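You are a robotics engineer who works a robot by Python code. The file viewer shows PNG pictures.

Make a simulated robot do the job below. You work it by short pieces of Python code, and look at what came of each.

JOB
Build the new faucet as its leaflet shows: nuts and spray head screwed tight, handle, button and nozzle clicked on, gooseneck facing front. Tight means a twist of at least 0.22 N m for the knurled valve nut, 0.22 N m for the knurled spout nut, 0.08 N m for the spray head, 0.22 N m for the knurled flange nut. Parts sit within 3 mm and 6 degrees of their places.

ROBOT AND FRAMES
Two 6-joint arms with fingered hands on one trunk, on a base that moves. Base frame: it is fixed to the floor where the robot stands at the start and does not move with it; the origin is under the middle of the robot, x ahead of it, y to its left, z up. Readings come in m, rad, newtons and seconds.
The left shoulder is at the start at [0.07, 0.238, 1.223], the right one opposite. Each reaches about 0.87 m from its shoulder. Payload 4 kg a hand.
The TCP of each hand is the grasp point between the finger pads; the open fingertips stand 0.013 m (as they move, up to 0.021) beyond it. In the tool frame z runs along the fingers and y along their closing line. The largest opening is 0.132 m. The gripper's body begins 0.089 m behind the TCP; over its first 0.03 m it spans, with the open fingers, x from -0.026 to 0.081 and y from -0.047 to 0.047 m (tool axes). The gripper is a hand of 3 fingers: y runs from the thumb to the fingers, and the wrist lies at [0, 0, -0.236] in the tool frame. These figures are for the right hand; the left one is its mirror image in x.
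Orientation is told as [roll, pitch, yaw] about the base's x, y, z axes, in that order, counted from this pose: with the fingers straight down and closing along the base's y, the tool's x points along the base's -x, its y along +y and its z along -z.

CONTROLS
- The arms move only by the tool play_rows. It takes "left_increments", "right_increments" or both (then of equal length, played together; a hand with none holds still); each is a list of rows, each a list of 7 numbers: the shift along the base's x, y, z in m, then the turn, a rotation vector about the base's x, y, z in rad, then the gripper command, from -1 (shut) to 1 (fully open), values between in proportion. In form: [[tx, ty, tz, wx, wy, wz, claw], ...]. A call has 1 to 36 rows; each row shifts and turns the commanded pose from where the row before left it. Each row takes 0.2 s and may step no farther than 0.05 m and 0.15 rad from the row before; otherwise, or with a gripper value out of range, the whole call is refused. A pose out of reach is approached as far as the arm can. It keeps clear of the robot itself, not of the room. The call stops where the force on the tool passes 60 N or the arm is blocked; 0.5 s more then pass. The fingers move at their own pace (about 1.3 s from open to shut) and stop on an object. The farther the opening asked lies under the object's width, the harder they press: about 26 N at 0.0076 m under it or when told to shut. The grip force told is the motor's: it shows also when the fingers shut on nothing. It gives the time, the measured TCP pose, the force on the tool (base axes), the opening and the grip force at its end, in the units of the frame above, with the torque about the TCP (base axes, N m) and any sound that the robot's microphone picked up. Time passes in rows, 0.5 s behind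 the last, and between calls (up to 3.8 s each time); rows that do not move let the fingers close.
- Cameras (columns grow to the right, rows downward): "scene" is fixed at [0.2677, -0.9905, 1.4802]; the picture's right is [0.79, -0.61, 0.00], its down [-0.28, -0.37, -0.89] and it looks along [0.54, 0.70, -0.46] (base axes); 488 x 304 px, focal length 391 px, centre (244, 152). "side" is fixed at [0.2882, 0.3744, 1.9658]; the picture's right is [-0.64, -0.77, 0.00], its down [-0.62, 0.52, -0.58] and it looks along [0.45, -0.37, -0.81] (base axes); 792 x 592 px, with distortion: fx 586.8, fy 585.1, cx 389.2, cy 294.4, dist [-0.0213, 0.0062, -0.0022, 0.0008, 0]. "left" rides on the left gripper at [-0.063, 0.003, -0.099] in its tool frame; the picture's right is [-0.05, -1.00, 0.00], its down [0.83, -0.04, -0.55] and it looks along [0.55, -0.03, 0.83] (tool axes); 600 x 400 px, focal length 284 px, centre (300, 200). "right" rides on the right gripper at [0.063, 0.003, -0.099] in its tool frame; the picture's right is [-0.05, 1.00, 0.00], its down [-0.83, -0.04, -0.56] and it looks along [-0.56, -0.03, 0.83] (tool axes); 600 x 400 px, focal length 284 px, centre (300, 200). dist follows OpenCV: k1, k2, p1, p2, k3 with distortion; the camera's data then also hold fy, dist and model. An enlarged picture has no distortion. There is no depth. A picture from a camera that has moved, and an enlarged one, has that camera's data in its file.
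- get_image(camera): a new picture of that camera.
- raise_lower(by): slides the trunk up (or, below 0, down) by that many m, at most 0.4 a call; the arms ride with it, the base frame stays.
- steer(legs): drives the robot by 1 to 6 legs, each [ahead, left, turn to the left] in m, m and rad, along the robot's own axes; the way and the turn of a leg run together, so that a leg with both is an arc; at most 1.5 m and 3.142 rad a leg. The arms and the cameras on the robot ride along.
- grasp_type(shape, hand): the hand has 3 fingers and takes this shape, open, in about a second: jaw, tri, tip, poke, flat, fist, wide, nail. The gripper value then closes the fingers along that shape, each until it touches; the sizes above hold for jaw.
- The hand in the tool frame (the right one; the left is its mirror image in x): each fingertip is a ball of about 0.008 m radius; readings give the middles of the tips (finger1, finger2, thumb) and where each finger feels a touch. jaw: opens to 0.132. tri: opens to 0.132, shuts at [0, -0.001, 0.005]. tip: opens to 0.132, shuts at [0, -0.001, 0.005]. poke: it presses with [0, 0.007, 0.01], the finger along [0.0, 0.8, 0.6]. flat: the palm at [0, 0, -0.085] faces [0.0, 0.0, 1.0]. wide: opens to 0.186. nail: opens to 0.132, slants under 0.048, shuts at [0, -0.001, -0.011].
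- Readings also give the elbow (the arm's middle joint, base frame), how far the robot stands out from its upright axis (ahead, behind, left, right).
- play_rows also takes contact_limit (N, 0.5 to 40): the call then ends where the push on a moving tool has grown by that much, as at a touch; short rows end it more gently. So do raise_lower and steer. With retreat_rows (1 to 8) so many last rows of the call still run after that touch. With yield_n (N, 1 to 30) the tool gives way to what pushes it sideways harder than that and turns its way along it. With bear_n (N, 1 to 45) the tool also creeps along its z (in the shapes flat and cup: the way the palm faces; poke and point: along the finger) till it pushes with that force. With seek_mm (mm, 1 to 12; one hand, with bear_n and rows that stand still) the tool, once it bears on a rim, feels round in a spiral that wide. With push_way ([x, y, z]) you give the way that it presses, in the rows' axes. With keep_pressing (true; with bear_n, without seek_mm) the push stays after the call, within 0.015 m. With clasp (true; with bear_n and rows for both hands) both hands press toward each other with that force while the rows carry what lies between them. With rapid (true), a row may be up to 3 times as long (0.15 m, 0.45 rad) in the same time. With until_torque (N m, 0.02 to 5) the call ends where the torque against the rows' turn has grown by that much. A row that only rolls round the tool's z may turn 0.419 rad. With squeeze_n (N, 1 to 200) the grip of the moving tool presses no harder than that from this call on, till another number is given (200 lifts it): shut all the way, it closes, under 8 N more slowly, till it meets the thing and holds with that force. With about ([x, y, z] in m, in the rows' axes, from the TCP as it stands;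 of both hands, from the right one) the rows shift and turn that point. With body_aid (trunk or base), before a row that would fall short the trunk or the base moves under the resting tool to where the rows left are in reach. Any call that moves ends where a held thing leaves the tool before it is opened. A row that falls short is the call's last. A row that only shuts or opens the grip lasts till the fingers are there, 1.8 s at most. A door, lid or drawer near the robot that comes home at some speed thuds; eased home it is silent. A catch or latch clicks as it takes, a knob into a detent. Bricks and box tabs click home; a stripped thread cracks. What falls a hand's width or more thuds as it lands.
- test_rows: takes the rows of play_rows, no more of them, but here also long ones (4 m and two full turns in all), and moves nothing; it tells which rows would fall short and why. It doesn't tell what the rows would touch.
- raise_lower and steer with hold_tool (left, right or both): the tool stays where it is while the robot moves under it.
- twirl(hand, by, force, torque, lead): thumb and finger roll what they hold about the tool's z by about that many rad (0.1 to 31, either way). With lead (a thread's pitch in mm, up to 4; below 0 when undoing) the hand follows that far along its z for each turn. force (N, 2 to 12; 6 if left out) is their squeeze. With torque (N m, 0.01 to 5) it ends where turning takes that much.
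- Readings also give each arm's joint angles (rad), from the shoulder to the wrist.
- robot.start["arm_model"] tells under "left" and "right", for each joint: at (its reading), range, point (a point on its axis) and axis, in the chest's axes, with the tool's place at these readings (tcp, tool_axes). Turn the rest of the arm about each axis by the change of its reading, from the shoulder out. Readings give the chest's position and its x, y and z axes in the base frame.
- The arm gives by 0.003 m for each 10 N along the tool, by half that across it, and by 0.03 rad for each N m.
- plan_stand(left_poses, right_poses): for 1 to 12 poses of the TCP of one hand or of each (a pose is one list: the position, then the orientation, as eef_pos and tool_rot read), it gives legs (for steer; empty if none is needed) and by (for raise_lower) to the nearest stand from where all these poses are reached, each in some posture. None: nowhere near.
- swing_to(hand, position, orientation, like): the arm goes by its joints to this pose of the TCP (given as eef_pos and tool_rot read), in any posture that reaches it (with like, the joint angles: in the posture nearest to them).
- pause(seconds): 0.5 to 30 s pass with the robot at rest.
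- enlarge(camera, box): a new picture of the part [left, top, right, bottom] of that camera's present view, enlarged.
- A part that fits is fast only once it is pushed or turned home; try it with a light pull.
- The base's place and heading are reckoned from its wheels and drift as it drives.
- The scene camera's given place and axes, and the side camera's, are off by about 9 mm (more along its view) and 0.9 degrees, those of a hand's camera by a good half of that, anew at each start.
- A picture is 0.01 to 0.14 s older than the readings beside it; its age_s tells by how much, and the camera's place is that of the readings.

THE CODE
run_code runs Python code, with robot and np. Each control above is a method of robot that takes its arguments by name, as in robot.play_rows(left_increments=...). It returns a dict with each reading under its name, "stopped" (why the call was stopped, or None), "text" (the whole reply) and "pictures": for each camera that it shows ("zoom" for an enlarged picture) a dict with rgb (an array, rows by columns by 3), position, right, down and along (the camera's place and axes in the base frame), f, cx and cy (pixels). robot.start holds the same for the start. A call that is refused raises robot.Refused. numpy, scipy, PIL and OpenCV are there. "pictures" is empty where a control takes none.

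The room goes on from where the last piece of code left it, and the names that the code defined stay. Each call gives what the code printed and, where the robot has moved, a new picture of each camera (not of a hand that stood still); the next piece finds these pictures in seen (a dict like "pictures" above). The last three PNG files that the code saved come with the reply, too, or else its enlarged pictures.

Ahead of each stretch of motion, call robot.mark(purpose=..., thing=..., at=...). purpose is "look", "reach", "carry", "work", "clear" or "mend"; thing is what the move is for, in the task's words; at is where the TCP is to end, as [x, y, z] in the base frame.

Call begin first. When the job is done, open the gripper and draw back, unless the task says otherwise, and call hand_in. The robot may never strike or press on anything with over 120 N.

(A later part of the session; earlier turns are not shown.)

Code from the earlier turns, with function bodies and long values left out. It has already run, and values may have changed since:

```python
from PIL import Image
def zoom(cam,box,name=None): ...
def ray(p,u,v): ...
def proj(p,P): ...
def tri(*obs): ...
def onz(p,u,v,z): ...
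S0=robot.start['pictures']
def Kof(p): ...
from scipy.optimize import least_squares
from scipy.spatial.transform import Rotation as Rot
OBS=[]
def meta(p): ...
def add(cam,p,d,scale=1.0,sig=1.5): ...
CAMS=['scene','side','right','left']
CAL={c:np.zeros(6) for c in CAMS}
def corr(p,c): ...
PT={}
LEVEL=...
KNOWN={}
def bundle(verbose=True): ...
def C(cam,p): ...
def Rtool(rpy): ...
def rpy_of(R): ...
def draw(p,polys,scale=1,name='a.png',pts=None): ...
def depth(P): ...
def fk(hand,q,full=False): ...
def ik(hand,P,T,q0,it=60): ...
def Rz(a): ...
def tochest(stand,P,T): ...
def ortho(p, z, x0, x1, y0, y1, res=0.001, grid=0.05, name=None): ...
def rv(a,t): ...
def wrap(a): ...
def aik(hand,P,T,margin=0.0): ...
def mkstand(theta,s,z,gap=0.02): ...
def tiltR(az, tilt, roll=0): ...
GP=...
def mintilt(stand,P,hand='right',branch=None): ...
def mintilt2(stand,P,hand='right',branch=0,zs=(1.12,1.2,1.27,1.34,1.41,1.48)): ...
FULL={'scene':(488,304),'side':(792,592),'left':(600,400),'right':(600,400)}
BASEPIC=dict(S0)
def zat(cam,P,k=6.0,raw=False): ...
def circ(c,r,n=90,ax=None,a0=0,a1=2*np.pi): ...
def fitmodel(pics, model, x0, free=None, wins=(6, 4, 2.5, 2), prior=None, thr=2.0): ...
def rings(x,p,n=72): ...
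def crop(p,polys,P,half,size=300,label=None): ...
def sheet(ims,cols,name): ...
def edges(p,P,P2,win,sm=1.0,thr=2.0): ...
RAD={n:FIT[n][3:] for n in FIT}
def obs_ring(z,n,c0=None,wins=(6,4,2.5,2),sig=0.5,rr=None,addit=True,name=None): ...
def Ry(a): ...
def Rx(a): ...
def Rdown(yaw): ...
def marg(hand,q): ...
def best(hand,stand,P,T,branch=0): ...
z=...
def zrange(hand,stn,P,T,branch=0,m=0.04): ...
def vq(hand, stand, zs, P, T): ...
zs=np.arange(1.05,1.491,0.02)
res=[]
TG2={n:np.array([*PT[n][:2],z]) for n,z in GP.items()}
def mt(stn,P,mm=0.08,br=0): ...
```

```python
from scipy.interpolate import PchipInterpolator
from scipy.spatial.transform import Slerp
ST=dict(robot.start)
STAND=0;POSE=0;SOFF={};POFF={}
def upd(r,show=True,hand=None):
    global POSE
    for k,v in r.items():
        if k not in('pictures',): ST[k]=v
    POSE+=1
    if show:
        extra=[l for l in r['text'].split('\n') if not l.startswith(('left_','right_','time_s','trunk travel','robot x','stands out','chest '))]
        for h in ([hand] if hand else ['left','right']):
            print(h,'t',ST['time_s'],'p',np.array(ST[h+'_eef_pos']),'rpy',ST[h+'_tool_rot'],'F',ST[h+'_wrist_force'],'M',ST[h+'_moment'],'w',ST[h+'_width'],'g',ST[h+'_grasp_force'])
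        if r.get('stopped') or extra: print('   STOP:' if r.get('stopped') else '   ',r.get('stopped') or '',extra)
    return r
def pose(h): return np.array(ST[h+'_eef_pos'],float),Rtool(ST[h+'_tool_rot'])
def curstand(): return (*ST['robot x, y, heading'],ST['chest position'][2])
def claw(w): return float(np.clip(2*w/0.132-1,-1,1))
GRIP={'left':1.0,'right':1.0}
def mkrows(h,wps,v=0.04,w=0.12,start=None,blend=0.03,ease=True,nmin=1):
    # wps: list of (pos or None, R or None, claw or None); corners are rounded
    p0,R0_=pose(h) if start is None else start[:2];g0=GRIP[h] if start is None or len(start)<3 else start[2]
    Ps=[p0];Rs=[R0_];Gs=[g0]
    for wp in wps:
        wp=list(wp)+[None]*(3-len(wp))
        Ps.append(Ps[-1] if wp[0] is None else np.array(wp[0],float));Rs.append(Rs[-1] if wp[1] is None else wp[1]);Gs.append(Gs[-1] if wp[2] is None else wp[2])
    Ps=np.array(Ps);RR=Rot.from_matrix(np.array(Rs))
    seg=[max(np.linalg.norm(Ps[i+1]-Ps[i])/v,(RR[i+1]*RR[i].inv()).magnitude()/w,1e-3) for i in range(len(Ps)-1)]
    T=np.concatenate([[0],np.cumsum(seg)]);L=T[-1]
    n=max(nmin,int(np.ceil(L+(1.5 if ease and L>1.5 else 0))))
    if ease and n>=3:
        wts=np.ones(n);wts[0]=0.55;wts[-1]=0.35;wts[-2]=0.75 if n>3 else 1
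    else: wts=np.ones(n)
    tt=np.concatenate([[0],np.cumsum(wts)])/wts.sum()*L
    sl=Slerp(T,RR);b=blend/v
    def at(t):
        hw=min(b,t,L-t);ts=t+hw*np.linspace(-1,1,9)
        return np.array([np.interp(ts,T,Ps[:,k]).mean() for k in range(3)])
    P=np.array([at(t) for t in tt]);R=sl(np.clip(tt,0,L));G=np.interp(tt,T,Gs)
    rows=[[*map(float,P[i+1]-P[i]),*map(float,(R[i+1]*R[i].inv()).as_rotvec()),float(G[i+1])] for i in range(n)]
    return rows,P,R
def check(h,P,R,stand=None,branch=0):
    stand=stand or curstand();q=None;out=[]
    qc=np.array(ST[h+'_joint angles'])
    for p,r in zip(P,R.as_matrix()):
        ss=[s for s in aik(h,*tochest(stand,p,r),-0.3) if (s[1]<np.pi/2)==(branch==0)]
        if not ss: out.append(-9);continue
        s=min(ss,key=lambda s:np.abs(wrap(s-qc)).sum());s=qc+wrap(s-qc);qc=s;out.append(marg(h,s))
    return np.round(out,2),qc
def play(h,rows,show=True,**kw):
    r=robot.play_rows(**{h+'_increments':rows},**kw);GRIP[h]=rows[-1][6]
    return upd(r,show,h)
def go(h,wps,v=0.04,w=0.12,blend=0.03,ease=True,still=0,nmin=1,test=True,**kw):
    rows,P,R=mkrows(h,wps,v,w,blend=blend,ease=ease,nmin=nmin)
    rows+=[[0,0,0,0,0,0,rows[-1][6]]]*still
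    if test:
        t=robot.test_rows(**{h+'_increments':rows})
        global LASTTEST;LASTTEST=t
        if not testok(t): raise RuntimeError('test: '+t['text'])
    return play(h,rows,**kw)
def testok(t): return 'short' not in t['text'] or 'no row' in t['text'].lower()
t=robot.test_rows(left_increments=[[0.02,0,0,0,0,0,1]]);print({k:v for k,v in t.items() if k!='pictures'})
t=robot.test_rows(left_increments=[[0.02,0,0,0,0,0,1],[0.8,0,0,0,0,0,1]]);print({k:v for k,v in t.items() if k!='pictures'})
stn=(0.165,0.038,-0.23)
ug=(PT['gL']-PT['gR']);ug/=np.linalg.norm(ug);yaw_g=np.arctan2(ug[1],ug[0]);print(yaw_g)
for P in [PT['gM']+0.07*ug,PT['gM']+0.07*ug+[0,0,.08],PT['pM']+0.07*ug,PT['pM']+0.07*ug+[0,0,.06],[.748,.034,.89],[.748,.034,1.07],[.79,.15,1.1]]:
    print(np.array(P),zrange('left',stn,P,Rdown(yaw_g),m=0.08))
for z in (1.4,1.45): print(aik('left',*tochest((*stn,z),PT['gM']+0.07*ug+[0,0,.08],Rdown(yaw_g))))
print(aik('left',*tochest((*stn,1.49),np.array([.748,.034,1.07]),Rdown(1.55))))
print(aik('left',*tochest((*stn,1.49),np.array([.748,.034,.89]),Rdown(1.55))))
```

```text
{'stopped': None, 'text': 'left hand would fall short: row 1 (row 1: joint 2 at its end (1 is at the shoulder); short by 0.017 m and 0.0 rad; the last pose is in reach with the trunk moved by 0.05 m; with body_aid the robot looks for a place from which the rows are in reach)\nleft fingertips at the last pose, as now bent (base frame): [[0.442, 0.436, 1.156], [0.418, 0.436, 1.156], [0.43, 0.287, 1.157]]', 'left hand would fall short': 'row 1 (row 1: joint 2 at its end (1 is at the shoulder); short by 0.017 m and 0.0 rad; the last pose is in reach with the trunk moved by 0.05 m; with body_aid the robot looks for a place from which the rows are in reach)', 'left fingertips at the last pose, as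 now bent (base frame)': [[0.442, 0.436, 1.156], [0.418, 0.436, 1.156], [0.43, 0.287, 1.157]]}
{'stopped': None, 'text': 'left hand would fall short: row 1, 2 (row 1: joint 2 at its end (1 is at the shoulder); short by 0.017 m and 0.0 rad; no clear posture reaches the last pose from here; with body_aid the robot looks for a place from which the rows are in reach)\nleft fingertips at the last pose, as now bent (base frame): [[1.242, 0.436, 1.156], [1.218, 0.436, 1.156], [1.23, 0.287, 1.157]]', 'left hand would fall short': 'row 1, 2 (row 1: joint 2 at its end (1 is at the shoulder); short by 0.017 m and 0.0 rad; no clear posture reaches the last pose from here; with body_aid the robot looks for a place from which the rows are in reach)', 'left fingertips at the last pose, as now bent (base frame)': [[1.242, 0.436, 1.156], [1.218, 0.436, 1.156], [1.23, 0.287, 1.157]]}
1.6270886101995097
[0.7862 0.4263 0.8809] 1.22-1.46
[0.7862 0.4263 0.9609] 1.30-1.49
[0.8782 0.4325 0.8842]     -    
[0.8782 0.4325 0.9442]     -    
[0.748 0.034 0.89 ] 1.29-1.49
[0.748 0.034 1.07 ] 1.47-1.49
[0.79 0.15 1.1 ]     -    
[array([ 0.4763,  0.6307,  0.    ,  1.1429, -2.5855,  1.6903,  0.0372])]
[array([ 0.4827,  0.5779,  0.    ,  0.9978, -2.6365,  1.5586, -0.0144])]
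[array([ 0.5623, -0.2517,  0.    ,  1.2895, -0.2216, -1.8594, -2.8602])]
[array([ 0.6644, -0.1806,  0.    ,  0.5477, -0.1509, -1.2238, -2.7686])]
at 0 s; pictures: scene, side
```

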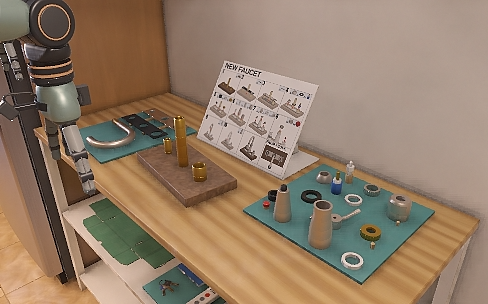

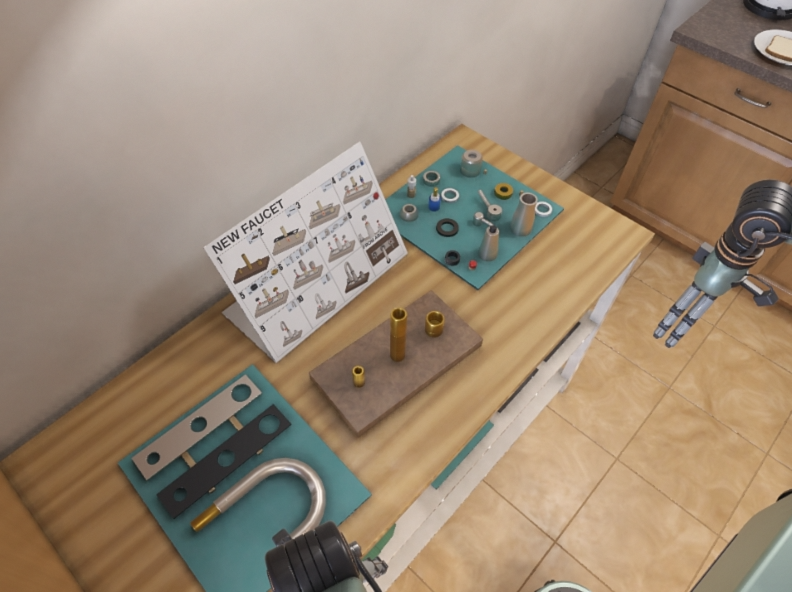

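```python
def testok(t): return 'would fall short' not in t['text']
def best(hand,stand,P,T,branch=0,flip=False):
    ss=[q for q in aik(hand,*tochest(stand,np.array(P),T)) if (branch is None or (q[1]<np.pi/2)==(branch==0)) and (flip is None or (q[5]>0)==flip)]
    return max([marg(hand,q) for q in ss],default=-1)
for stn in [(0.181,-0.101,-0.23),(0.16,-0.04,-0.33),(0.13,0.0,-0.404),(0.15,0.0,-0.404),(0.12,0.05,-0.5),(0.098,0.092,-0.579)]:
    print(stn,[zrange('left',stn,P,Rdown(yaw_g-np.pi),m=0.08) for P in [PT['gM']-0.07*ug,PT['gM']-0.07*ug+[0,0,.08],PT['pM']-0.07*ug,PT['pM']-0.07*ug+[0,0,.06],[.746,-.106,.89],[.746,-.106,1.07],[.78,0.1,1.08],[.77,0.0,1.08]]])
    cs=[np.array(stn[:2])+Rz(stn[2])[:2,:2]@c for c in ([.24,.205],[.24,-.205])];print('   corner depth',[round(float(depth(c)),3) for c in cs])
```

```text
(0.181, -0.101, -0.23) ['1.22-1.47', '1.30-1.49', '1.14-1.28', '1.20-1.34', '1.30-1.49', '1.48-1.49', '    -    ', '    -    ']
   corner depth [-0.05, -0.191]
(0.16, -0.04, -0.33) ['1.22-1.49', '1.30-1.49', '1.16-1.32', '1.22-1.38', '1.28-1.48', '1.46-1.49', '    -    ', '    -    ']
   corner depth [-0.054, -0.232]
(0.13, 0.0, -0.404) ['1.22-1.48', '1.30-1.49', '1.14-1.29', '1.20-1.35', '1.26-1.44', '1.44-1.49', '1.49-1.49', '1.48-1.49']
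   corner depth [-0.074, -0.279]
(0.15, 0.0, -0.404) ['1.21-1.49', '1.29-1.49', '1.18-1.35', '1.24-1.41', '1.27-1.47', '1.45-1.49', '    -    ', '1.49-1.49']
   corner depth [-0.054, -0.259]
(0.12, 0.05, -0.5) ['1.20-1.49', '1.28-1.49', '1.16-1.33', '1.22-1.39', '1.24-1.42', '1.42-1.49', '1.48-1.49', '1.47-1.49']
   corner depth [-0.074, -0.312]
(0.098, 0.092, -0.579) ['1.20-1.49', '1.28-1.49', '1.15-1.31', '1.21-1.37', '1.21-1.37', '1.39-1.49', '1.47-1.49', '1.45-1.49']
   corner depth [-0.09, -0.353]
at 0 s; pictures: none, as the robot has not moved
```

```python
def leg_to(x,y,h):
    x0,y0,h0=ST['robot x, y, heading'];th=wrap(h-h0);d=Rz(-h0)[:2,:2]@np.array([x-x0,y-y0])
    V=np.eye(2) if abs(th)<1e-4 else np.array([[np.sin(th),-(1-np.cos(th))],[1-np.cos(th),np.sin(th)]])/th
    return [*map(float,np.linalg.solve(V,d)),float(th)]
def mark(purpose,thing,at): robot.mark(purpose=purpose,thing=thing,at=[float(a) for a in at])
Gg=PT['gM']-0.07*ug
mark('reach','gasket',Gg)
upd(robot.steer(legs=[leg_to(0.15,0.0,-0.404)]));STAND=1
print(curstand())
upd(robot.raise_lower(by=0.24));print(curstand())
Rg=Rdown(yaw_g-np.pi);Ph=np.array([Gg[0],Gg[1],1.02])
qs=[q for q in aik('left',*tochest(curstand(),Ph,Rg)) if q[1]<1.5 and q[5]<0];print(qs)
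try:
    upd(robot.swing_to(hand='left',position=list(map(float,Ph)),orientation=list(map(float,rpy_of(Rg))),like=list(map(float,qs[0]))))
except robot.Refused as e: print('refused',e)
print(curstand(),ST['left_joint angles'])
```

```text
left t 2.3 p [0.6686 0.1716 1.1607] rpy [0.0, 0.001, -0.406] F [0.3, 0.4, -0.2] M [0.0, 0.02, 0.0] w 0.1317 g 0.1
right t 2.3 p [ 0.3542 -0.4841  1.1616] rpy [-0.001, 0.0, -0.405] F [0.1, 0.1, 0.4] M [-0.03, -0.02, 0.0] w 0.1318 g 0.2
(0.1466, 0.0021, -0.405, 1.2231)
left t 5.8 p [0.6693 0.172  1.3982] rpy [0.0, 0.003, -0.406] F [0.1, -0.5, -0.2] M [-0.03, 0.04, 0.01] w 0.1317 g 0.0
right t 5.8 p [ 0.3536 -0.4838  1.4011] rpy [0.001, 0.0, -0.405] F [-0.2, -0.8, -0.1] M [0.02, 0.02, 0.0] w 0.1318 g 0.0
(0.1466, 0.0021, -0.405, 1.4615)
[array([ 0.3246,  0.7056,  0.    ,  1.3111,  0.6679, -1.6941,  0.2927])]
left t 13.5 p [0.7952 0.2864 1.0202] rpy [0.003, 0.004, -1.514] F [-1.0, 0.7, 0.0] M [-0.01, 0.03, -0.01] w 0.1317 g 0.1
right t 13.5 p [ 0.3533 -0.483   1.3995] rpy [-0.001, 0.0, -0.405] F [0.1, 0.4, 0.3] M [0.01, -0.02, 0.03] w 0.1318 g 0.1
(0.1466, 0.0021, -0.405, 1.462) [0.295, 0.723, 0.0, 1.349, 0.688, -1.693, 0.314]
at 14 s; pictures: scene, right, left, side
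```

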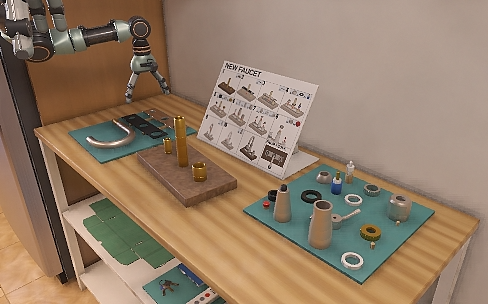

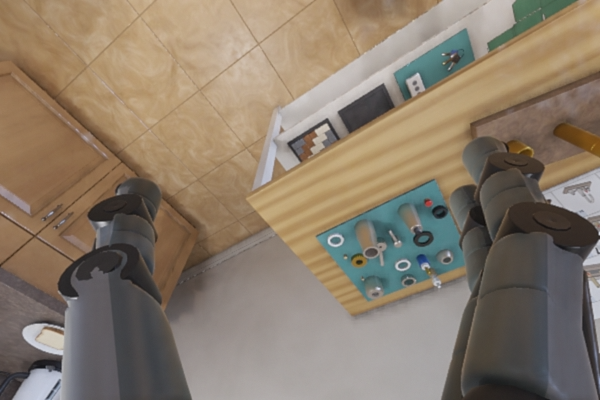

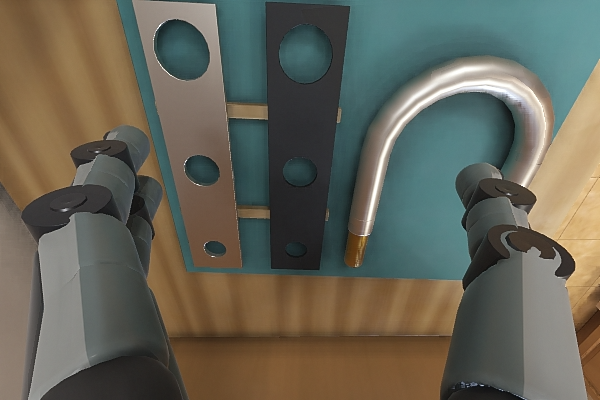

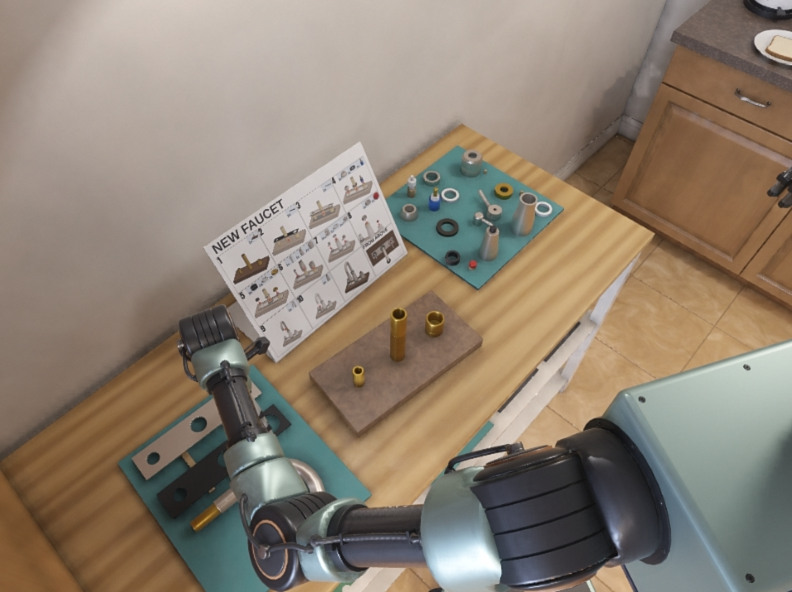

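```python
from scipy.sparse import lil_matrix
for o in OBS: o[1].setdefault('stand',0);o[1].setdefault('cam',o[0]);o[1].setdefault('pose',0)
for c in S0: S0[c]['cam']=c;S0[c]['stand']=0;S0[c]['pose']=0
SOFF={0:np.zeros(3),1:np.zeros(3)};POFF={}
PIV=np.array([0.8,-0.1,0.])
def tag(p,cam):
    p['cam']=cam;p['stand']=0 if cam in('scene','side') else STAND;p['pose']=POSE
    if cam in('left','right'): p['tcp']=pose(cam)
    return p
def corr2(p,cal,so,po):
    q=corr(p,cal+po if po is not None else cal)
    if so is not None:
        R=Rz(so[2]);q['position']=R@(q['position']-PIV)+PIV+[so[0],so[1],0]
        for k in('right','down','along'): q[k]=R@q[k]
    return q
def C(cam,p=None):
    if p is None: p=cam;cam=p['cam']
    k=p.get('stand',0 if cam in('scene','side') else STAND)
    return corr2(p,CAL[cam],None if k==STAND else SOFF.get(k),None)
def snap(cam):
    p=tag(robot.get_image(camera=cam)['pictures'][cam],cam);BASEPIC[cam]=p;return p
def zoom(cam,box,name=None):
    p=tag(robot.enlarge(camera=cam,box=[float(b) for b in box])['pictures']['zoom'],cam)
    if name: Image.fromarray(p['rgb']).save(name)
    return p
def zat(cam,P,k=6.0,raw=True,half=None):
    if cam in('left','right') and BASEPIC[cam].get('pose')!=POSE: snap(cam)
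    p=C(cam,BASEPIC[cam]);u,v=proj(p,P)[0];W,H=FULL[cam]
    if half: k=float(np.clip(H/2/(half*p['f']/((np.array(P)-p['position'])@p['along'])),1.2,6))
    w,h=W/k/2,H/k/2
    u=np.clip(u,w,W-w);v=np.clip(v,h,H-h)
    z=zoom(cam,[u-w,v-h,u+w,v+h])
    return z if raw else C(z)
DIST=[('PL','PM'),('PM','PR')]
def bundle(verbose=True,psig=(0.0003,0.0012)):
    names=sorted({o[2] for o in OBS});idx={n:i for i,n in enumerate(names)}
    for n in names:
        if n not in PT:
            ob=[(C(o[1]),o[3],o[4]) for o in OBS if o[2]==n]
            PT[n]=tri(*ob)[0] if len({(o[0],o[1]['pose'] if o[0] in('left','right') else 0) for o in OBS if o[2]==n})>1 else onz(*ob[0],0.87)
    stands=sorted({o[1]['stand'] for o in OBS}-{STAND})
    groups={}
    for o in OBS: groups.setdefault((o[0],o[1]['pose'] if o[0] in('left','right') else -1,o[1]['stand']),[]).append(o)
    poses=[k for k in groups if k[1]>=0]
    G=[]
    for k,g in groups.items():
        ref=g[0][1];R=np.stack([ref['right'],ref['down'],ref['along']],1)
        xy=[];sg=[]
        for o in g:
            p=o[1];d=ray(p,o[3],o[4])[1]@np.stack([p['right'],p['down'],p['along']],1);xy.append(d[:2]/d[2]);sg.append(o[5]/p['f'])
        G.append((k,{a:ref[a] for a in('position','right','down','along')},np.array([idx[o[2]] for o in g]),np.array(xy),np.array(sg),g))
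    nS,nP=len(stands),len(poses);oS=24;oP=oS+3*nS;oX=oP+6*nP
    x0=np.concatenate([CAL[c] for c in CAMS]+[SOFF.get(k,np.zeros(3)) for k in stands]+[POFF.get(k,np.zeros(6)) for k in poses]+[PT[n] for n in names])
    def res(x,det=False):
        cal={c:x[6*i:6*i+6] for i,c in enumerate(CAMS)};P=x[oX:].reshape(-1,3);r=[]
        for k,ref,ii,xy,sg,g in G:
            so=x[oS+3*stands.index(k[2]):][:3] if k[2]!=STAND else None
            po=x[oP+6*poses.index(k):][:6] if k[1]>=0 else None
            q=corr2(ref,cal[k[0]],so,po);c=(P[ii]-q['position'])@np.stack([q['right'],q['down'],q['along']],1)
            e=c[:,:2]/c[:,2:]-xy
            if det:
                for o,ee,s_,zz in zip(g,e,sg,c[:,2]):
                    if np.linalg.norm(ee)>3*s_: print('  big',k,o[2],(ee*zz*1000).round(2),'mm')
            r.append((e/sg[:,None]).ravel())
        for c in CAMS: r.append(cal[c]/(np.array([.005,.005,.009,.009,.009,.009])*(1 if c in('scene','side') else .6)))
        r.append(x[oS:oP]/np.tile([.03,.03,.03],nS));r.append(x[oP:oX]/np.tile([psig[0]]*3+[psig[1]]*3,nP))
        for L in LEVEL:
            zz=np.array([P[idx[n],2] for n in L if n in idx])
            if len(zz)>1: r.append((zz-zz.mean())/0.0002)
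        for n,(X,s) in KNOWN.items():
            if n in idx: r.append((P[idx[n]]-X)/s)
        for a,b in COAX:
            if a in idx and b in idx: r.append((P[idx[a],:2]-P[idx[b],:2])/0.0002)
        r.append((P[:,2]-0.9)/2)
        return np.concatenate(r)
    s=least_squares(res,x0,loss='soft_l1',x_scale=0.001,max_nfev=40)
    for i,c in enumerate(CAMS): CAL[c]=s.x[6*i:6*i+6]
    for i,k in enumerate(stands): SOFF[k]=s.x[oS+3*i:oS+3*i+3]
    for i,k in enumerate(poses): POFF[k]=s.x[oP+6*i:oP+6*i+6]
    for n in names: PT[n]=s.x[oX:].reshape(-1,3)[idx[n]]
    global SD
    cov=np.linalg.inv(s.jac.T@s.jac+1e-9*np.eye(len(x0)));sd_=np.sqrt(np.diag(cov));SD={n:sd_[oX+3*idx[n]:][:3] for n in names}
    if verbose:
        res(s.x,True);print('cost %.1f dof %d'%(s.cost,len(s.fun)-len(s.x)))
        for i,c in enumerate(CAMS):
            if c in('left','right'): print(c,CAL[c],'+-',sd_[6*i:6*i+6])
        print('stands',{k:SOFF[k] for k in stands},'last poses',[(k,POFF[k]) for k in poses[-2:]])
COAX=[];LEVEL[4]=['w1','w2','rub']
pL_=snap('left')
draw(C(pL_),[(circ(PT[n],RAD[n][0]),(255,0,0)) for n in ['gL','gM','gR','pL','pM','pR']],2,'a.png',{**{n:PT[n] for n in PT if n[:2] in('g_','p_','mL')},**{str(i):pose('left')[0]+pose('left')[1]@np.array(t) for i,t in enumerate(ST['left_fingertips'])}})
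```

```text
at 14 s; pictures: a.png
```

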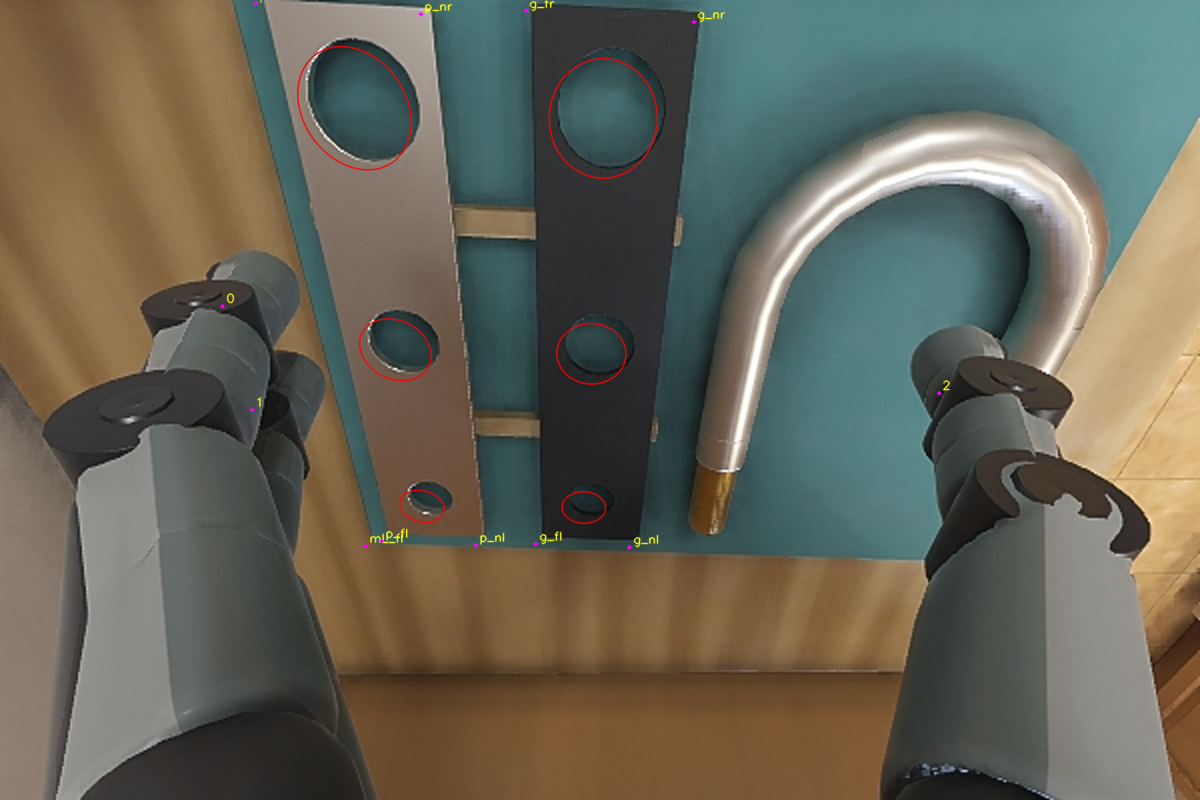

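```python
def tipsW(h): 
    p,R=pose(h);return p+np.array(ST[h+'_fingertips'])@R.T
def sph(p,c,r,n=60,a0=0,a1=2*np.pi):
    d=np.array(c)-p['position'];D=np.linalg.norm(d);d/=D
    e1=p['right']-d*(p['right']@d);e1/=np.linalg.norm(e1);e2=np.cross(d,e1)
    t=np.linspace(a0,a1,n);cc=np.array(c)-d*r*r/D;rr=r*np.sqrt(1-r*r/D/D)
    return cc+rr*(np.cos(t)[:,None]*e1+np.sin(t)[:,None]*e2)
t1=zoom('left',[70,110,220,210]);t2=zoom('left',[420,140,540,220])
print(ST['left_fingertips'])
T=tipsW('left')
a=draw(C(t1),[(sph(C(t1),c,0.008),(255,0,0)) for c in T],1.5,None);b=draw(C(t2),[(sph(C(t2),c,0.008),(255,0,0)) for c in T],1.5,None)
sheet([a,b],2,'a.png')
s1=zat('scene',pose('left')[0]+[0,0,.02],5);s2=zat('side',pose('left')[0]+[0,0,.04],5)
draw(C(s1),[(sph(C(s1),c,0.008),(255,0,0)) for c in T],2,'b.png');draw(C(s2),[(sph(C(s2),c,0.008),(255,0,0)) for c in T],1,'c.png');
```

```text
[[-0.012, 0.0738, 0.0056], [0.0122, 0.0743, 0.0044], [-0.0002, -0.075, 0.0038]]
at 14 s; pictures: a.png, b.png, c.png
```

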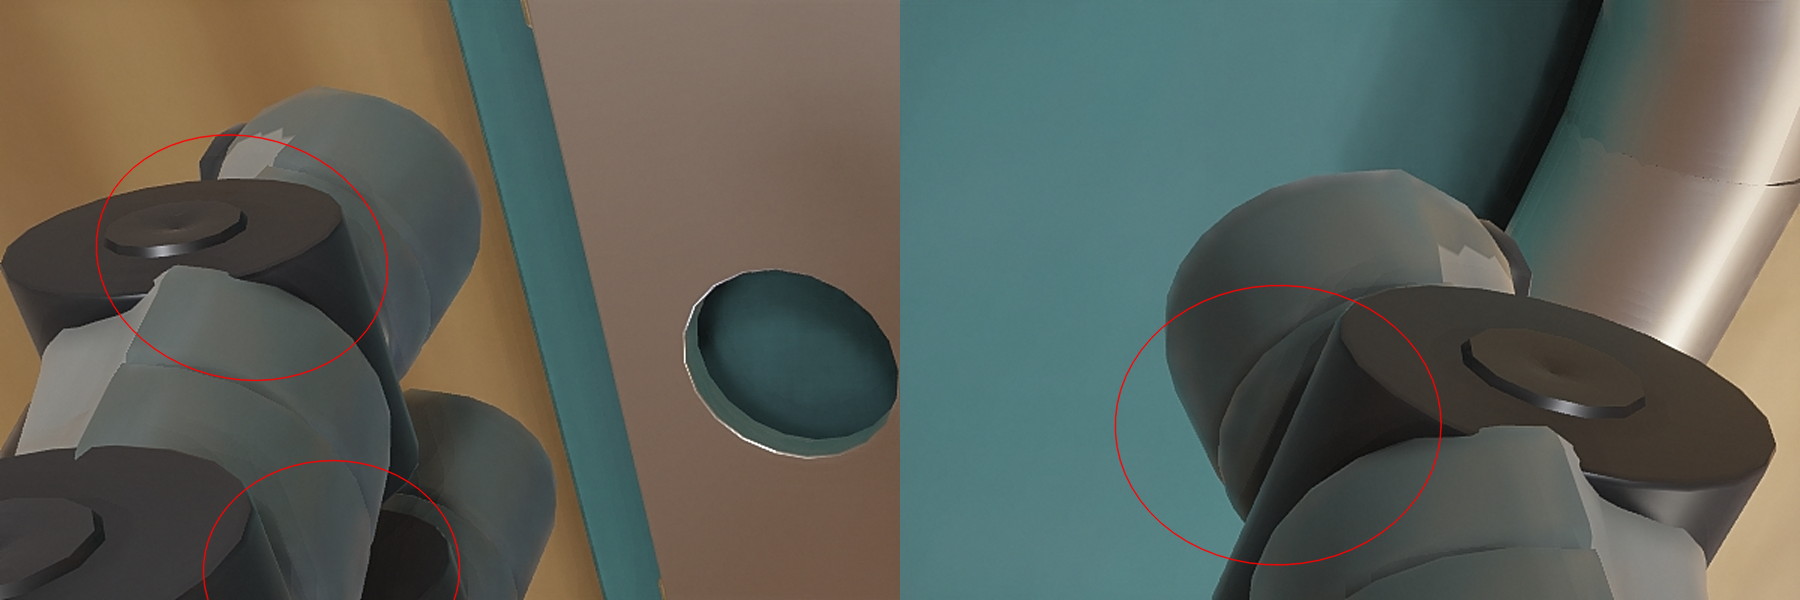

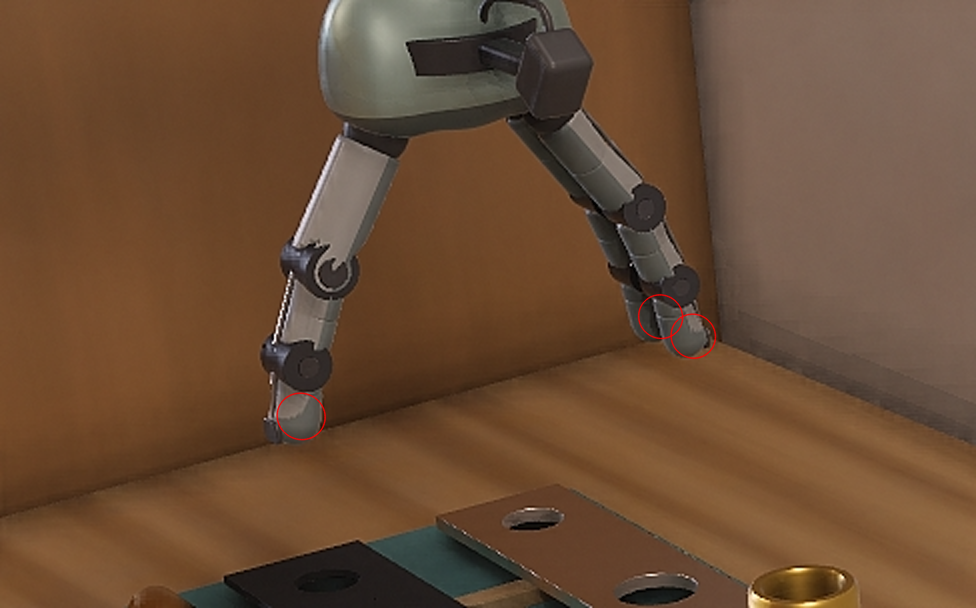

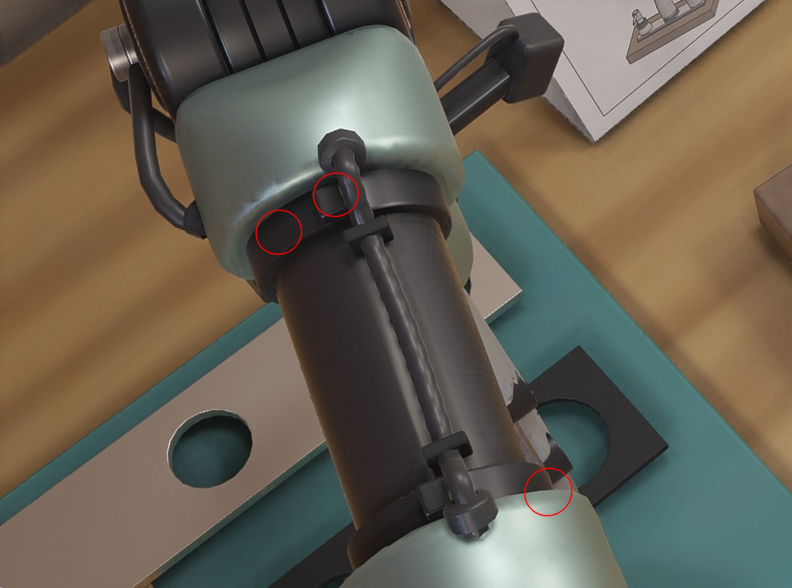

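```python
import inspect
TIPOBS=[]
def addtip(p,tip_tool,uvs,scale=1.0,sig=0.0007):
    R=np.stack([p['right'],p['down'],p['along']],1);tp,tR=p['tcp']
    c=(tp+tR@np.array(tip_tool)-p['position'])@R
    for u,v in uvs:
        d=ray(p,(u+.5)/scale,(v+.5)/scale)[1]@R;TIPOBS.append((p['cam'],c,d,sig))
def tipres(cal):
    r=[]
    for cam,c,d,sig in TIPOBS:
        k=cal[cam];dd=rv_(k[3:])@d
        r.append((np.linalg.norm(np.cross(c-k[:3],dd))-0.008)/sig)
    return np.array(r)
def rv_(w):
    t=np.linalg.norm(w);return np.eye(3) if t<1e-12 else rv(w/t,t)
def corr(p,c):
    q=dict(p);R=np.stack([p['right'],p['down'],p['along']],1)
    R=R@(1.5*np.eye(3)-0.5*R.T@R);R2=R@rv_(c[3:])
    q['position']=np.array(p['position'])+R@c[:3];q['right'],q['down'],q['along']=R2.T
    return q
def bundle(verbose=True,psig=(0.0003,0.0012)):
    names=sorted({o[2] for o in OBS});idx={n:i for i,n in enumerate(names)}
    for n in names:
        if n not in PT:
            ob=[(C(o[1]),o[3],o[4]) for o in OBS if o[2]==n]
            PT[n]=tri(*ob)[0] if len({(o[0],o[1]['pose'] if o[0] in('left','right') else 0) for o in OBS if o[2]==n})>1 else onz(*ob[0],0.87)
    stands=sorted({o[1]['stand'] for o in OBS}-{STAND})
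    groups={}
    for o in OBS: groups.setdefault((o[0],o[1]['pose'] if o[0] in('left','right') else -1,o[1]['stand']),[]).append(o)
    poses=[k for k in groups if k[1]>=0]
    G=[]
    for k,g in groups.items():
        ref=g[0][1];xy=[];sg=[]
        for o in g:
            p=o[1];d=np.linalg.solve(np.stack([p['right'],p['down'],p['along']],1),ray(p,o[3],o[4])[1]);xy.append(d[:2]/d[2]);sg.append(o[5]/p['f'])
        G.append((k,{a:ref[a] for a in('position','right','down','along')},np.array([idx[o[2]] for o in g]),np.array(xy),np.array(sg),g))
    nS,nP=len(stands),len(poses);oS=24;oP=oS+3*nS;oX=oP+6*nP
    x0=np.concatenate([CAL[c] for c in CAMS]+[SOFF.get(k,np.zeros(3)) for k in stands]+[POFF.get(k,np.zeros(6)) for k in poses]+[PT[n] for n in names])
    cache={}
    def res(x,det=False):
        cal={c:x[6*i:6*i+6] for i,c in enumerate(CAMS)};P=x[oX:].reshape(-1,3);r=[]
        for k,ref,ii,xy,sg,g in G:
            so=x[oS+3*stands.index(k[2]):][:3] if k[2]!=STAND else None
            po=x[oP+6*poses.index(k):][:6] if k[1]>=0 else None
            key=(k,cal[k[0]].tobytes(),None if so is None else so.tobytes(),None if po is None else po.tobytes())
            if key not in cache:
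                q=corr2(ref,cal[k[0]],so,po);cache[key]=(q['position'],np.stack([q['right'],q['down'],q['along']],1))
            c=(P[ii]-cache[key][0])@cache[key][1]
            e=c[:,:2]/c[:,2:]-xy
            if det:
                for o,ee,s_,zz in zip(g,e,sg,c[:,2]):
                    if np.linalg.norm(ee)>3.5*s_: print('  big',k,o[2],(ee*zz*1000).round(2),'mm')
            r.append((e/sg[:,None]).ravel())
        for c in CAMS: r.append(cal[c]/(np.array([.005,.005,.009,.009,.009,.009])*(1 if c in('scene','side') else .6)))
        r.append(x[oS:oP]/np.tile([.03,.03,.03],nS));r.append(x[oP:oX]/np.tile([psig[0]]*3+[psig[1]]*3,nP))
        key=x[12:24].tobytes()
        if key not in cache: cache[key]=tipres(cal)
        r.append(cache[key])
        for L in LEVEL:
            zz=np.array([P[idx[n],2] for n in L if n in idx])
            if len(zz)>1: r.append((zz-zz.mean())/0.0002)
        for n,(X,s) in KNOWN.items():
            if n in idx: r.append((P[idx[n]]-X)/s)
        for a,b in COAX:
            if a in idx and b in idx: r.append((P[idx[a],:2]-P[idx[b],:2])/0.0002)
        r.append((P[:,2]-0.9)/2)
        return np.concatenate(r)
    s=least_squares(res,x0,loss='soft_l1',x_scale=0.001,max_nfev=40)
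    for i,c in enumerate(CAMS): CAL[c]=s.x[6*i:6*i+6]
    for i,k in enumerate(stands): SOFF[k]=s.x[oS+3*i:oS+3*i+3]
    for i,k in enumerate(poses): POFF[k]=s.x[oP+6*i:oP+6*i+6]
    for n in names: PT[n]=s.x[oX:].reshape(-1,3)[idx[n]]
    global SD
    cov=np.linalg.inv(s.jac.T@s.jac+1e-9*np.eye(len(x0)));sd_=np.sqrt(np.diag(cov));SD={n:sd_[oX+3*idx[n]:][:3] for n in names}
    if verbose:
        res(s.x,True);print('cost %.1f dof %d'%(s.cost,len(s.fun)-len(s.x)),'tip rms %.2f'%np.sqrt(np.mean(tipres(CAL)**2)))
        for i,c in enumerate(CAMS):
            if c in('left','right'): print(c,CAL[c],'+-',sd_[6*i:6*i+6])
        print('stands',{k:SOFF[k] for k in stands},'last poses',[(k,POFF[k]) for k in poses[-2:]])
addtip(t1,[-0.012,0.074,0.005],[(320,88),(380,98),(430,122),(470,172),(481,220),(470,265)],1.5)
addtip(t1,[0.012,0.074,0.005],[(430,392),(480,402),(520,425),(550,465),(555,500)],1.5)
addtip(t2,[0,-0.075,0.004],[(u-900,v) for u,v in [(1166,320),(1178,268),(1215,225),(1270,192),(1340,174),(1400,171)]],1.5)
pc=C(pL_);ims=[]
for n,uv in {'gR':(611,107),'gM':(600,344),'gL':(591,500),'pR':(362,99),'pM':(404,341),'pL':(430,498)}.items():
    c0=onz(pc,uv[0]/2,uv[1]/2,PT[n][2]);z=zat('left',c0,half=0.035)
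    x,m,fr,im=obs_ring(z,n,c0,wins=(10,6,4,2.5),sig=1.0);ims.append(im)
add('left',pL_,{'g_nr':(699,13),'g_fr':(532,4),'g_fl':(542,537),'g_nl':(640,539),'p_nr':(433,7),'p_nl':(484,534),'p_fl':(390,533)},scale=2,sig=0.7)
sheet(ims,6,'a.png')
bundle()
for n in ['gL','gM','gR','pM','PL','PM','PR','mL_fr']: print(n,PT[n],SD[n])
r1=zoom('right',[70,150,190,230]);r2=zoom('right',[420,120,570,220])
T=tipsW('right')
a=draw(C(r1),[(sph(C(r1),c,0.008),(255,0,0)) for c in T],1.5,None);b=draw(C(r2),[(sph(C(r2),c,0.008),(255,0,0)) for c in T],1.5,None)
sheet([a,b],2,'b.png')
```

```text
cost 28.7 dof 193 tip rms 0.48
right [-0.0002  0.0004 -0.0026 -0.0026 -0.0012  0.0005] +- [0.0025 0.0023 0.0025 0.0021 0.0028 0.0032]
left [-0.0042  0.0055 -0.0034 -0.0004 -0.0067  0.012 ] +- [0.0011 0.0005 0.0006 0.0034 0.0064 0.004 ]
stands {0: array([ 0.0009,  0.    , -0.0054])} last poses [(('right', 0, 0), array([-0.    ,  0.    , -0.    , -0.0001, -0.0001,  0.    ])), (('left', 3, 1), array([ 0.    , -0.    ,  0.    ,  0.0001, -0.0001, -0.0001]))]
gL [0.7868 0.4567 0.8844] [0.0013 0.0017 0.0019]
gM [0.7919 0.3557 0.8844] [0.0009 0.0011 0.0019]
gR [0.7969 0.2544 0.8844] [0.0007 0.0008 0.0019]
pM [0.8843 0.3613 0.8865] [0.001  0.0012 0.0021]
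PL [0.7495 0.0655 0.9459] [0.0014 0.0013 0.0017]
PM [ 0.7472 -0.0358  1.052 ] [0.0019 0.0019 0.0014]
PR [ 0.7448 -0.137   0.9407] [0.0023 0.0024 0.0018]
mL_fr [0.9406 0.2043 0.8693] [0.0016 0.0014 0.0023]
at 14 s; pictures: a.png, b.png
```

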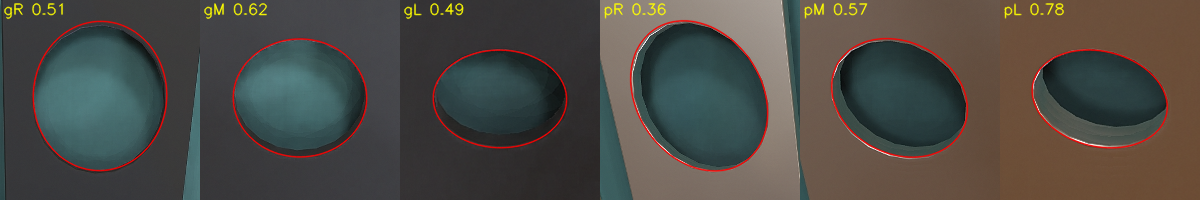

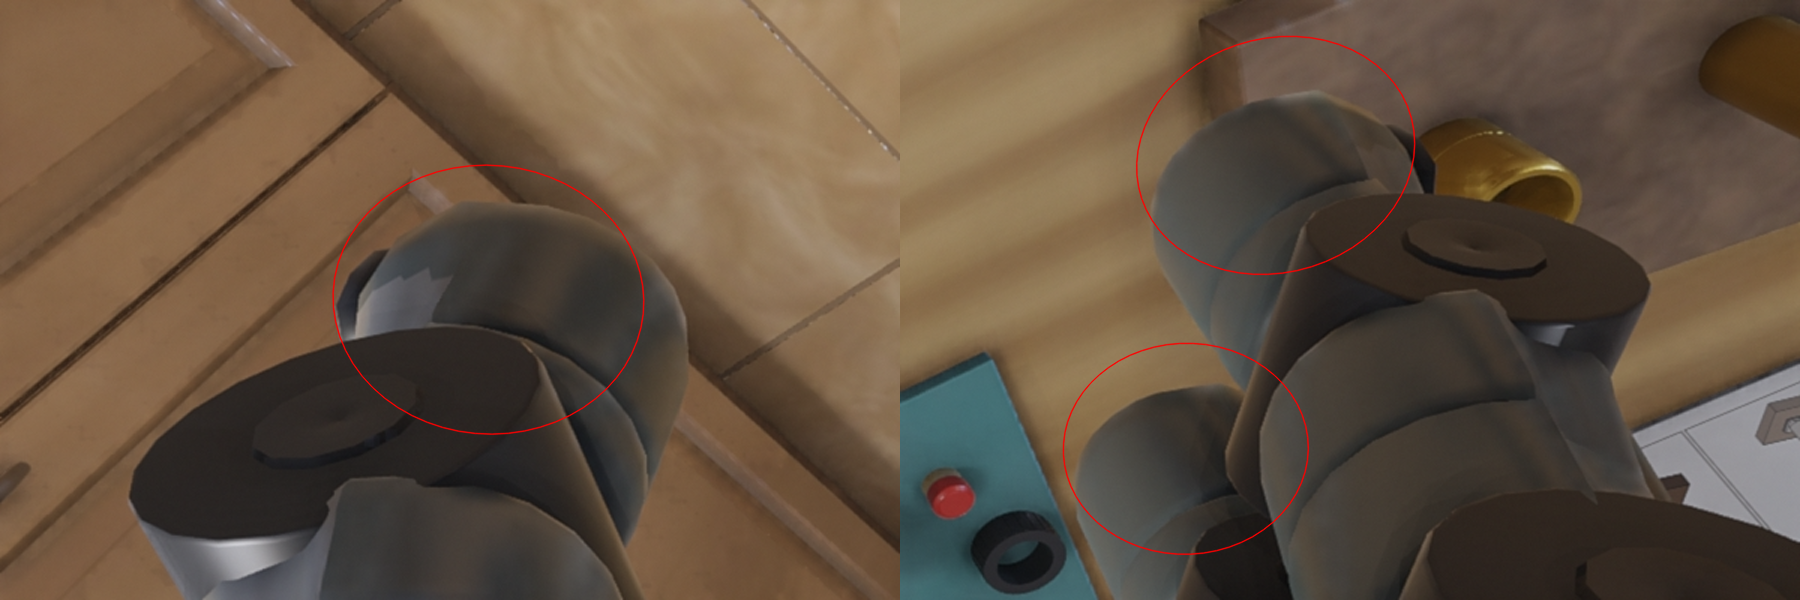

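```python
addtip(r1,[0,-0.075,0.004],[(460,204),(525,205),(590,220),(640,250),(675,290),(688,340)],1.5)
addtip(r2,[0.012,0.074,0.005],[(u-900,v) for u,v in [(1315,91),(1260,100),(1205,125),(1165,170),(1154,215),(1162,260)]],1.5)
addtip(r2,[-0.012,0.074,0.005],[(u-900,v) for u,v in [(1205,387),(1160,392),(1115,415),(1085,455),(1077,495)]],1.5)
T=tipsW('left')
add('scene',s1,{'tipA':(301,419),'tipB':(685,337)},scale=2,sig=1.2)
KNOWN['tipA']=(T[2],0.0007);KNOWN['tipB']=(T[0],0.0007);PT['tipA']=T[2].copy();PT['tipB']=T[0].copy()
bundle(False)
ims=[]
for n in ['w1','w2','snut','flange','dome','rub','body','fnut']:
    x,m,fr,im=obs_ring(zat('right',PT[n]),n,wins=(10,6,4,2.5),sig=0.7);ims.append(im)
for n in ['gL','gM','gR','pL','pM','pR']:
    OBS[:]=[o for o in OBS if not(o[2]==n and o[0]=='left')]
    x,m,fr,im=obs_ring(zat('left',PT[n],half=0.035),n,wins=(6,4,2.5),sig=1.0);ims.append(im)
sheet(ims,7,'a.png')
bundle()
for n in ['gL','gM','gR','pM','PL','PM','PR','mL_fr','B_nl','w1']: print(n,PT[n],SD[n])
z=zat('scene',PT['gR']+[0,0.02,0],6);Image.fromarray(z['rgb']).resize((1464,912),Image.LANCZOS).save('b.png')
```

```text
cost 29.2 dof 232 tip rms 0.55
right [-0.0022 -0.0025 -0.0038 -0.0036 -0.0027  0.0022] +- [0.0004 0.0004 0.0006 0.0017 0.0015 0.0017]
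left [-0.0049  0.0054 -0.0033 -0.0009 -0.0024  0.0121] +- [0.0007 0.0005 0.0006 0.0028 0.0037 0.0027]
stands {0: array([ 0.0005, -0.0007, -0.0007])} last poses [(('left', 3, 1), array([ 0.    , -0.    ,  0.    ,  0.0001,  0.0001, -0.0001])), (('right', 3, 1), array([ 0.    ,  0.    ,  0.    , -0.0004, -0.0003,  0.0007]))]
gL [0.7857 0.459  0.8819] [0.0007 0.0009 0.0009]
gM [0.791  0.3573 0.882 ] [0.0006 0.0008 0.0009]
gR [0.7965 0.2555 0.8819] [0.0006 0.0007 0.0009]
pM [0.8846 0.3632 0.8836] [0.0007 0.0008 0.0009]
PL [0.7493 0.0647 0.9435] [0.0006 0.0006 0.0007]
PM [ 0.7472 -0.0372  1.0503] [0.0007 0.0007 0.0007]
PR [ 0.7451 -0.1391  0.9382] [0.0008 0.0007 0.0007]
mL_fr [0.9415 0.2052 0.8664] [0.0013 0.0012 0.0012]
B_nl [0.6666 0.1323 0.8921] [0.0009 0.001  0.0009]
w1 [ 1.0336 -0.4643  0.877 ] [0.0015 0.001  0.0011]
at 14 s; pictures: a.png, b.png
```

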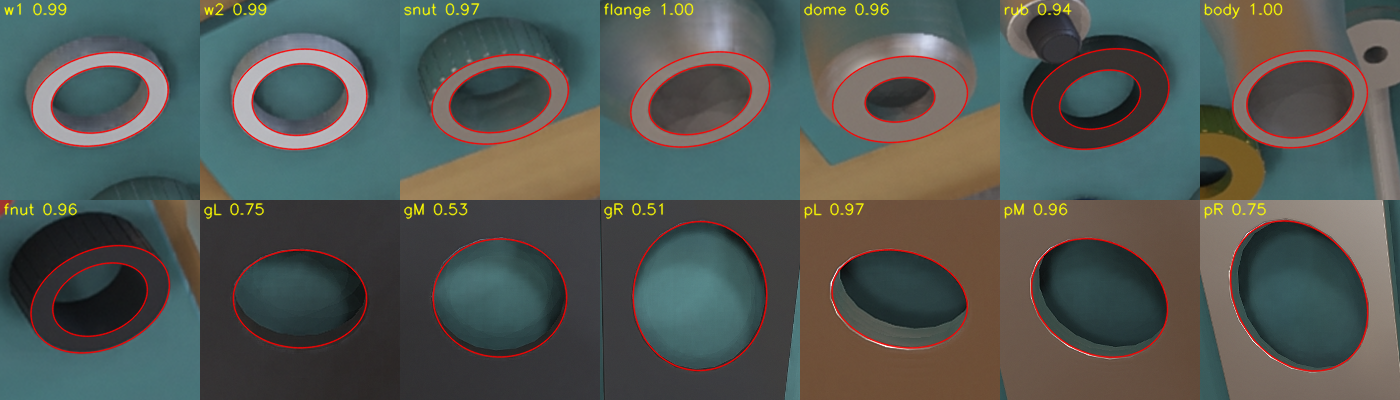

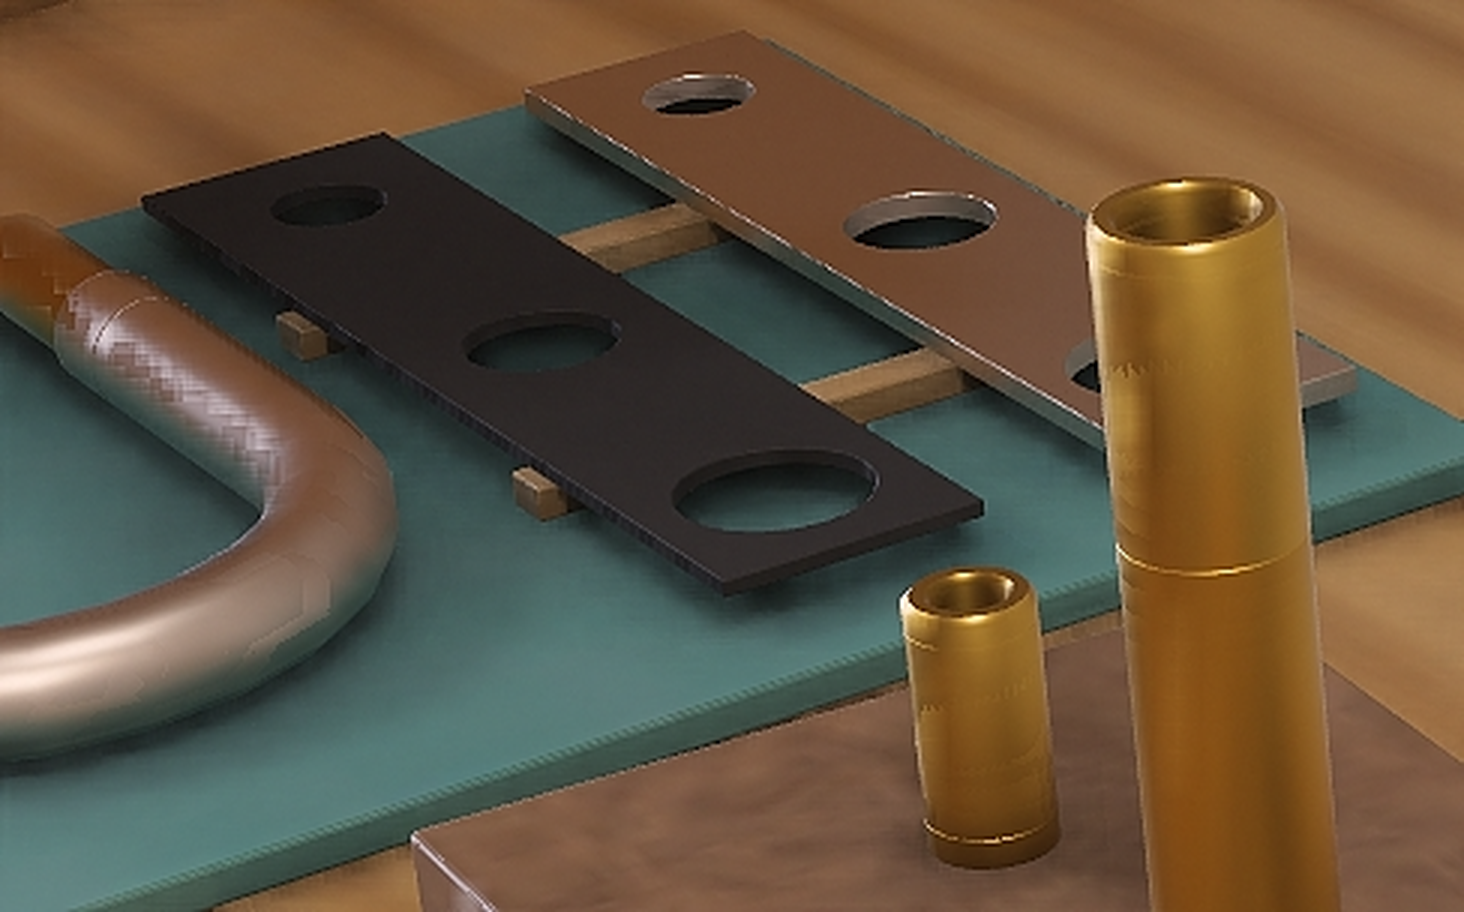

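```python
ug=(PT['gL']-PT['gR']);ug[2]=0;ug/=np.linalg.norm(ug);yaw_g=np.arctan2(ug[1],ug[0])
Rg=Rdown(yaw_g-np.pi);Gg=PT['gM']-0.08*ug
mark('reach','gasket',[Gg[0],Gg[1],0.892])
go('left',[([Gg[0],Gg[1],0.95],Rg,claw(0.085)),([Gg[0],Gg[1],0.912],Rg,claw(0.072))],v=0.025)
print(ST['left_fingertips'],curstand(),ST['left_joint angles'])
ims=[]
for n in ['gM','gR','gL']:
    x,m,fr,im=obs_ring(zat('left',PT[n],half=0.035),n,wins=(10,6,4,2.5),sig=1.2);ims.append(im);print(n,x[:3]-PT[n])
sheet(ims,3,'a.png')
```

```text
left t 15.2 p [0.7944 0.277  0.9138] rpy [-0.003, -0.005, -1.514] F [0.3, 0.1, -0.5] M [0.01, -0.01, 0.0] w 0.0736 g 6.8
     ["left joints allow a turn about the tool's z of: [3.142, -2.793]"]
[[-0.0123, 0.041, 0.0052], [0.0121, 0.0412, 0.0045], [0.0003, -0.0469, 0.0042]] (0.1466, 0.0021, -0.405, 1.462) [0.344, 0.559, 0.0, 1.025, 0.532, -1.443, 0.178]
gM [ 0.0016 -0.0021  0.    ]
gR [ 0.0018 -0.0012  0.    ]
gL [ 0.0017 -0.0031  0.    ]
at 15 s; pictures: scene, left, side, a.png
```

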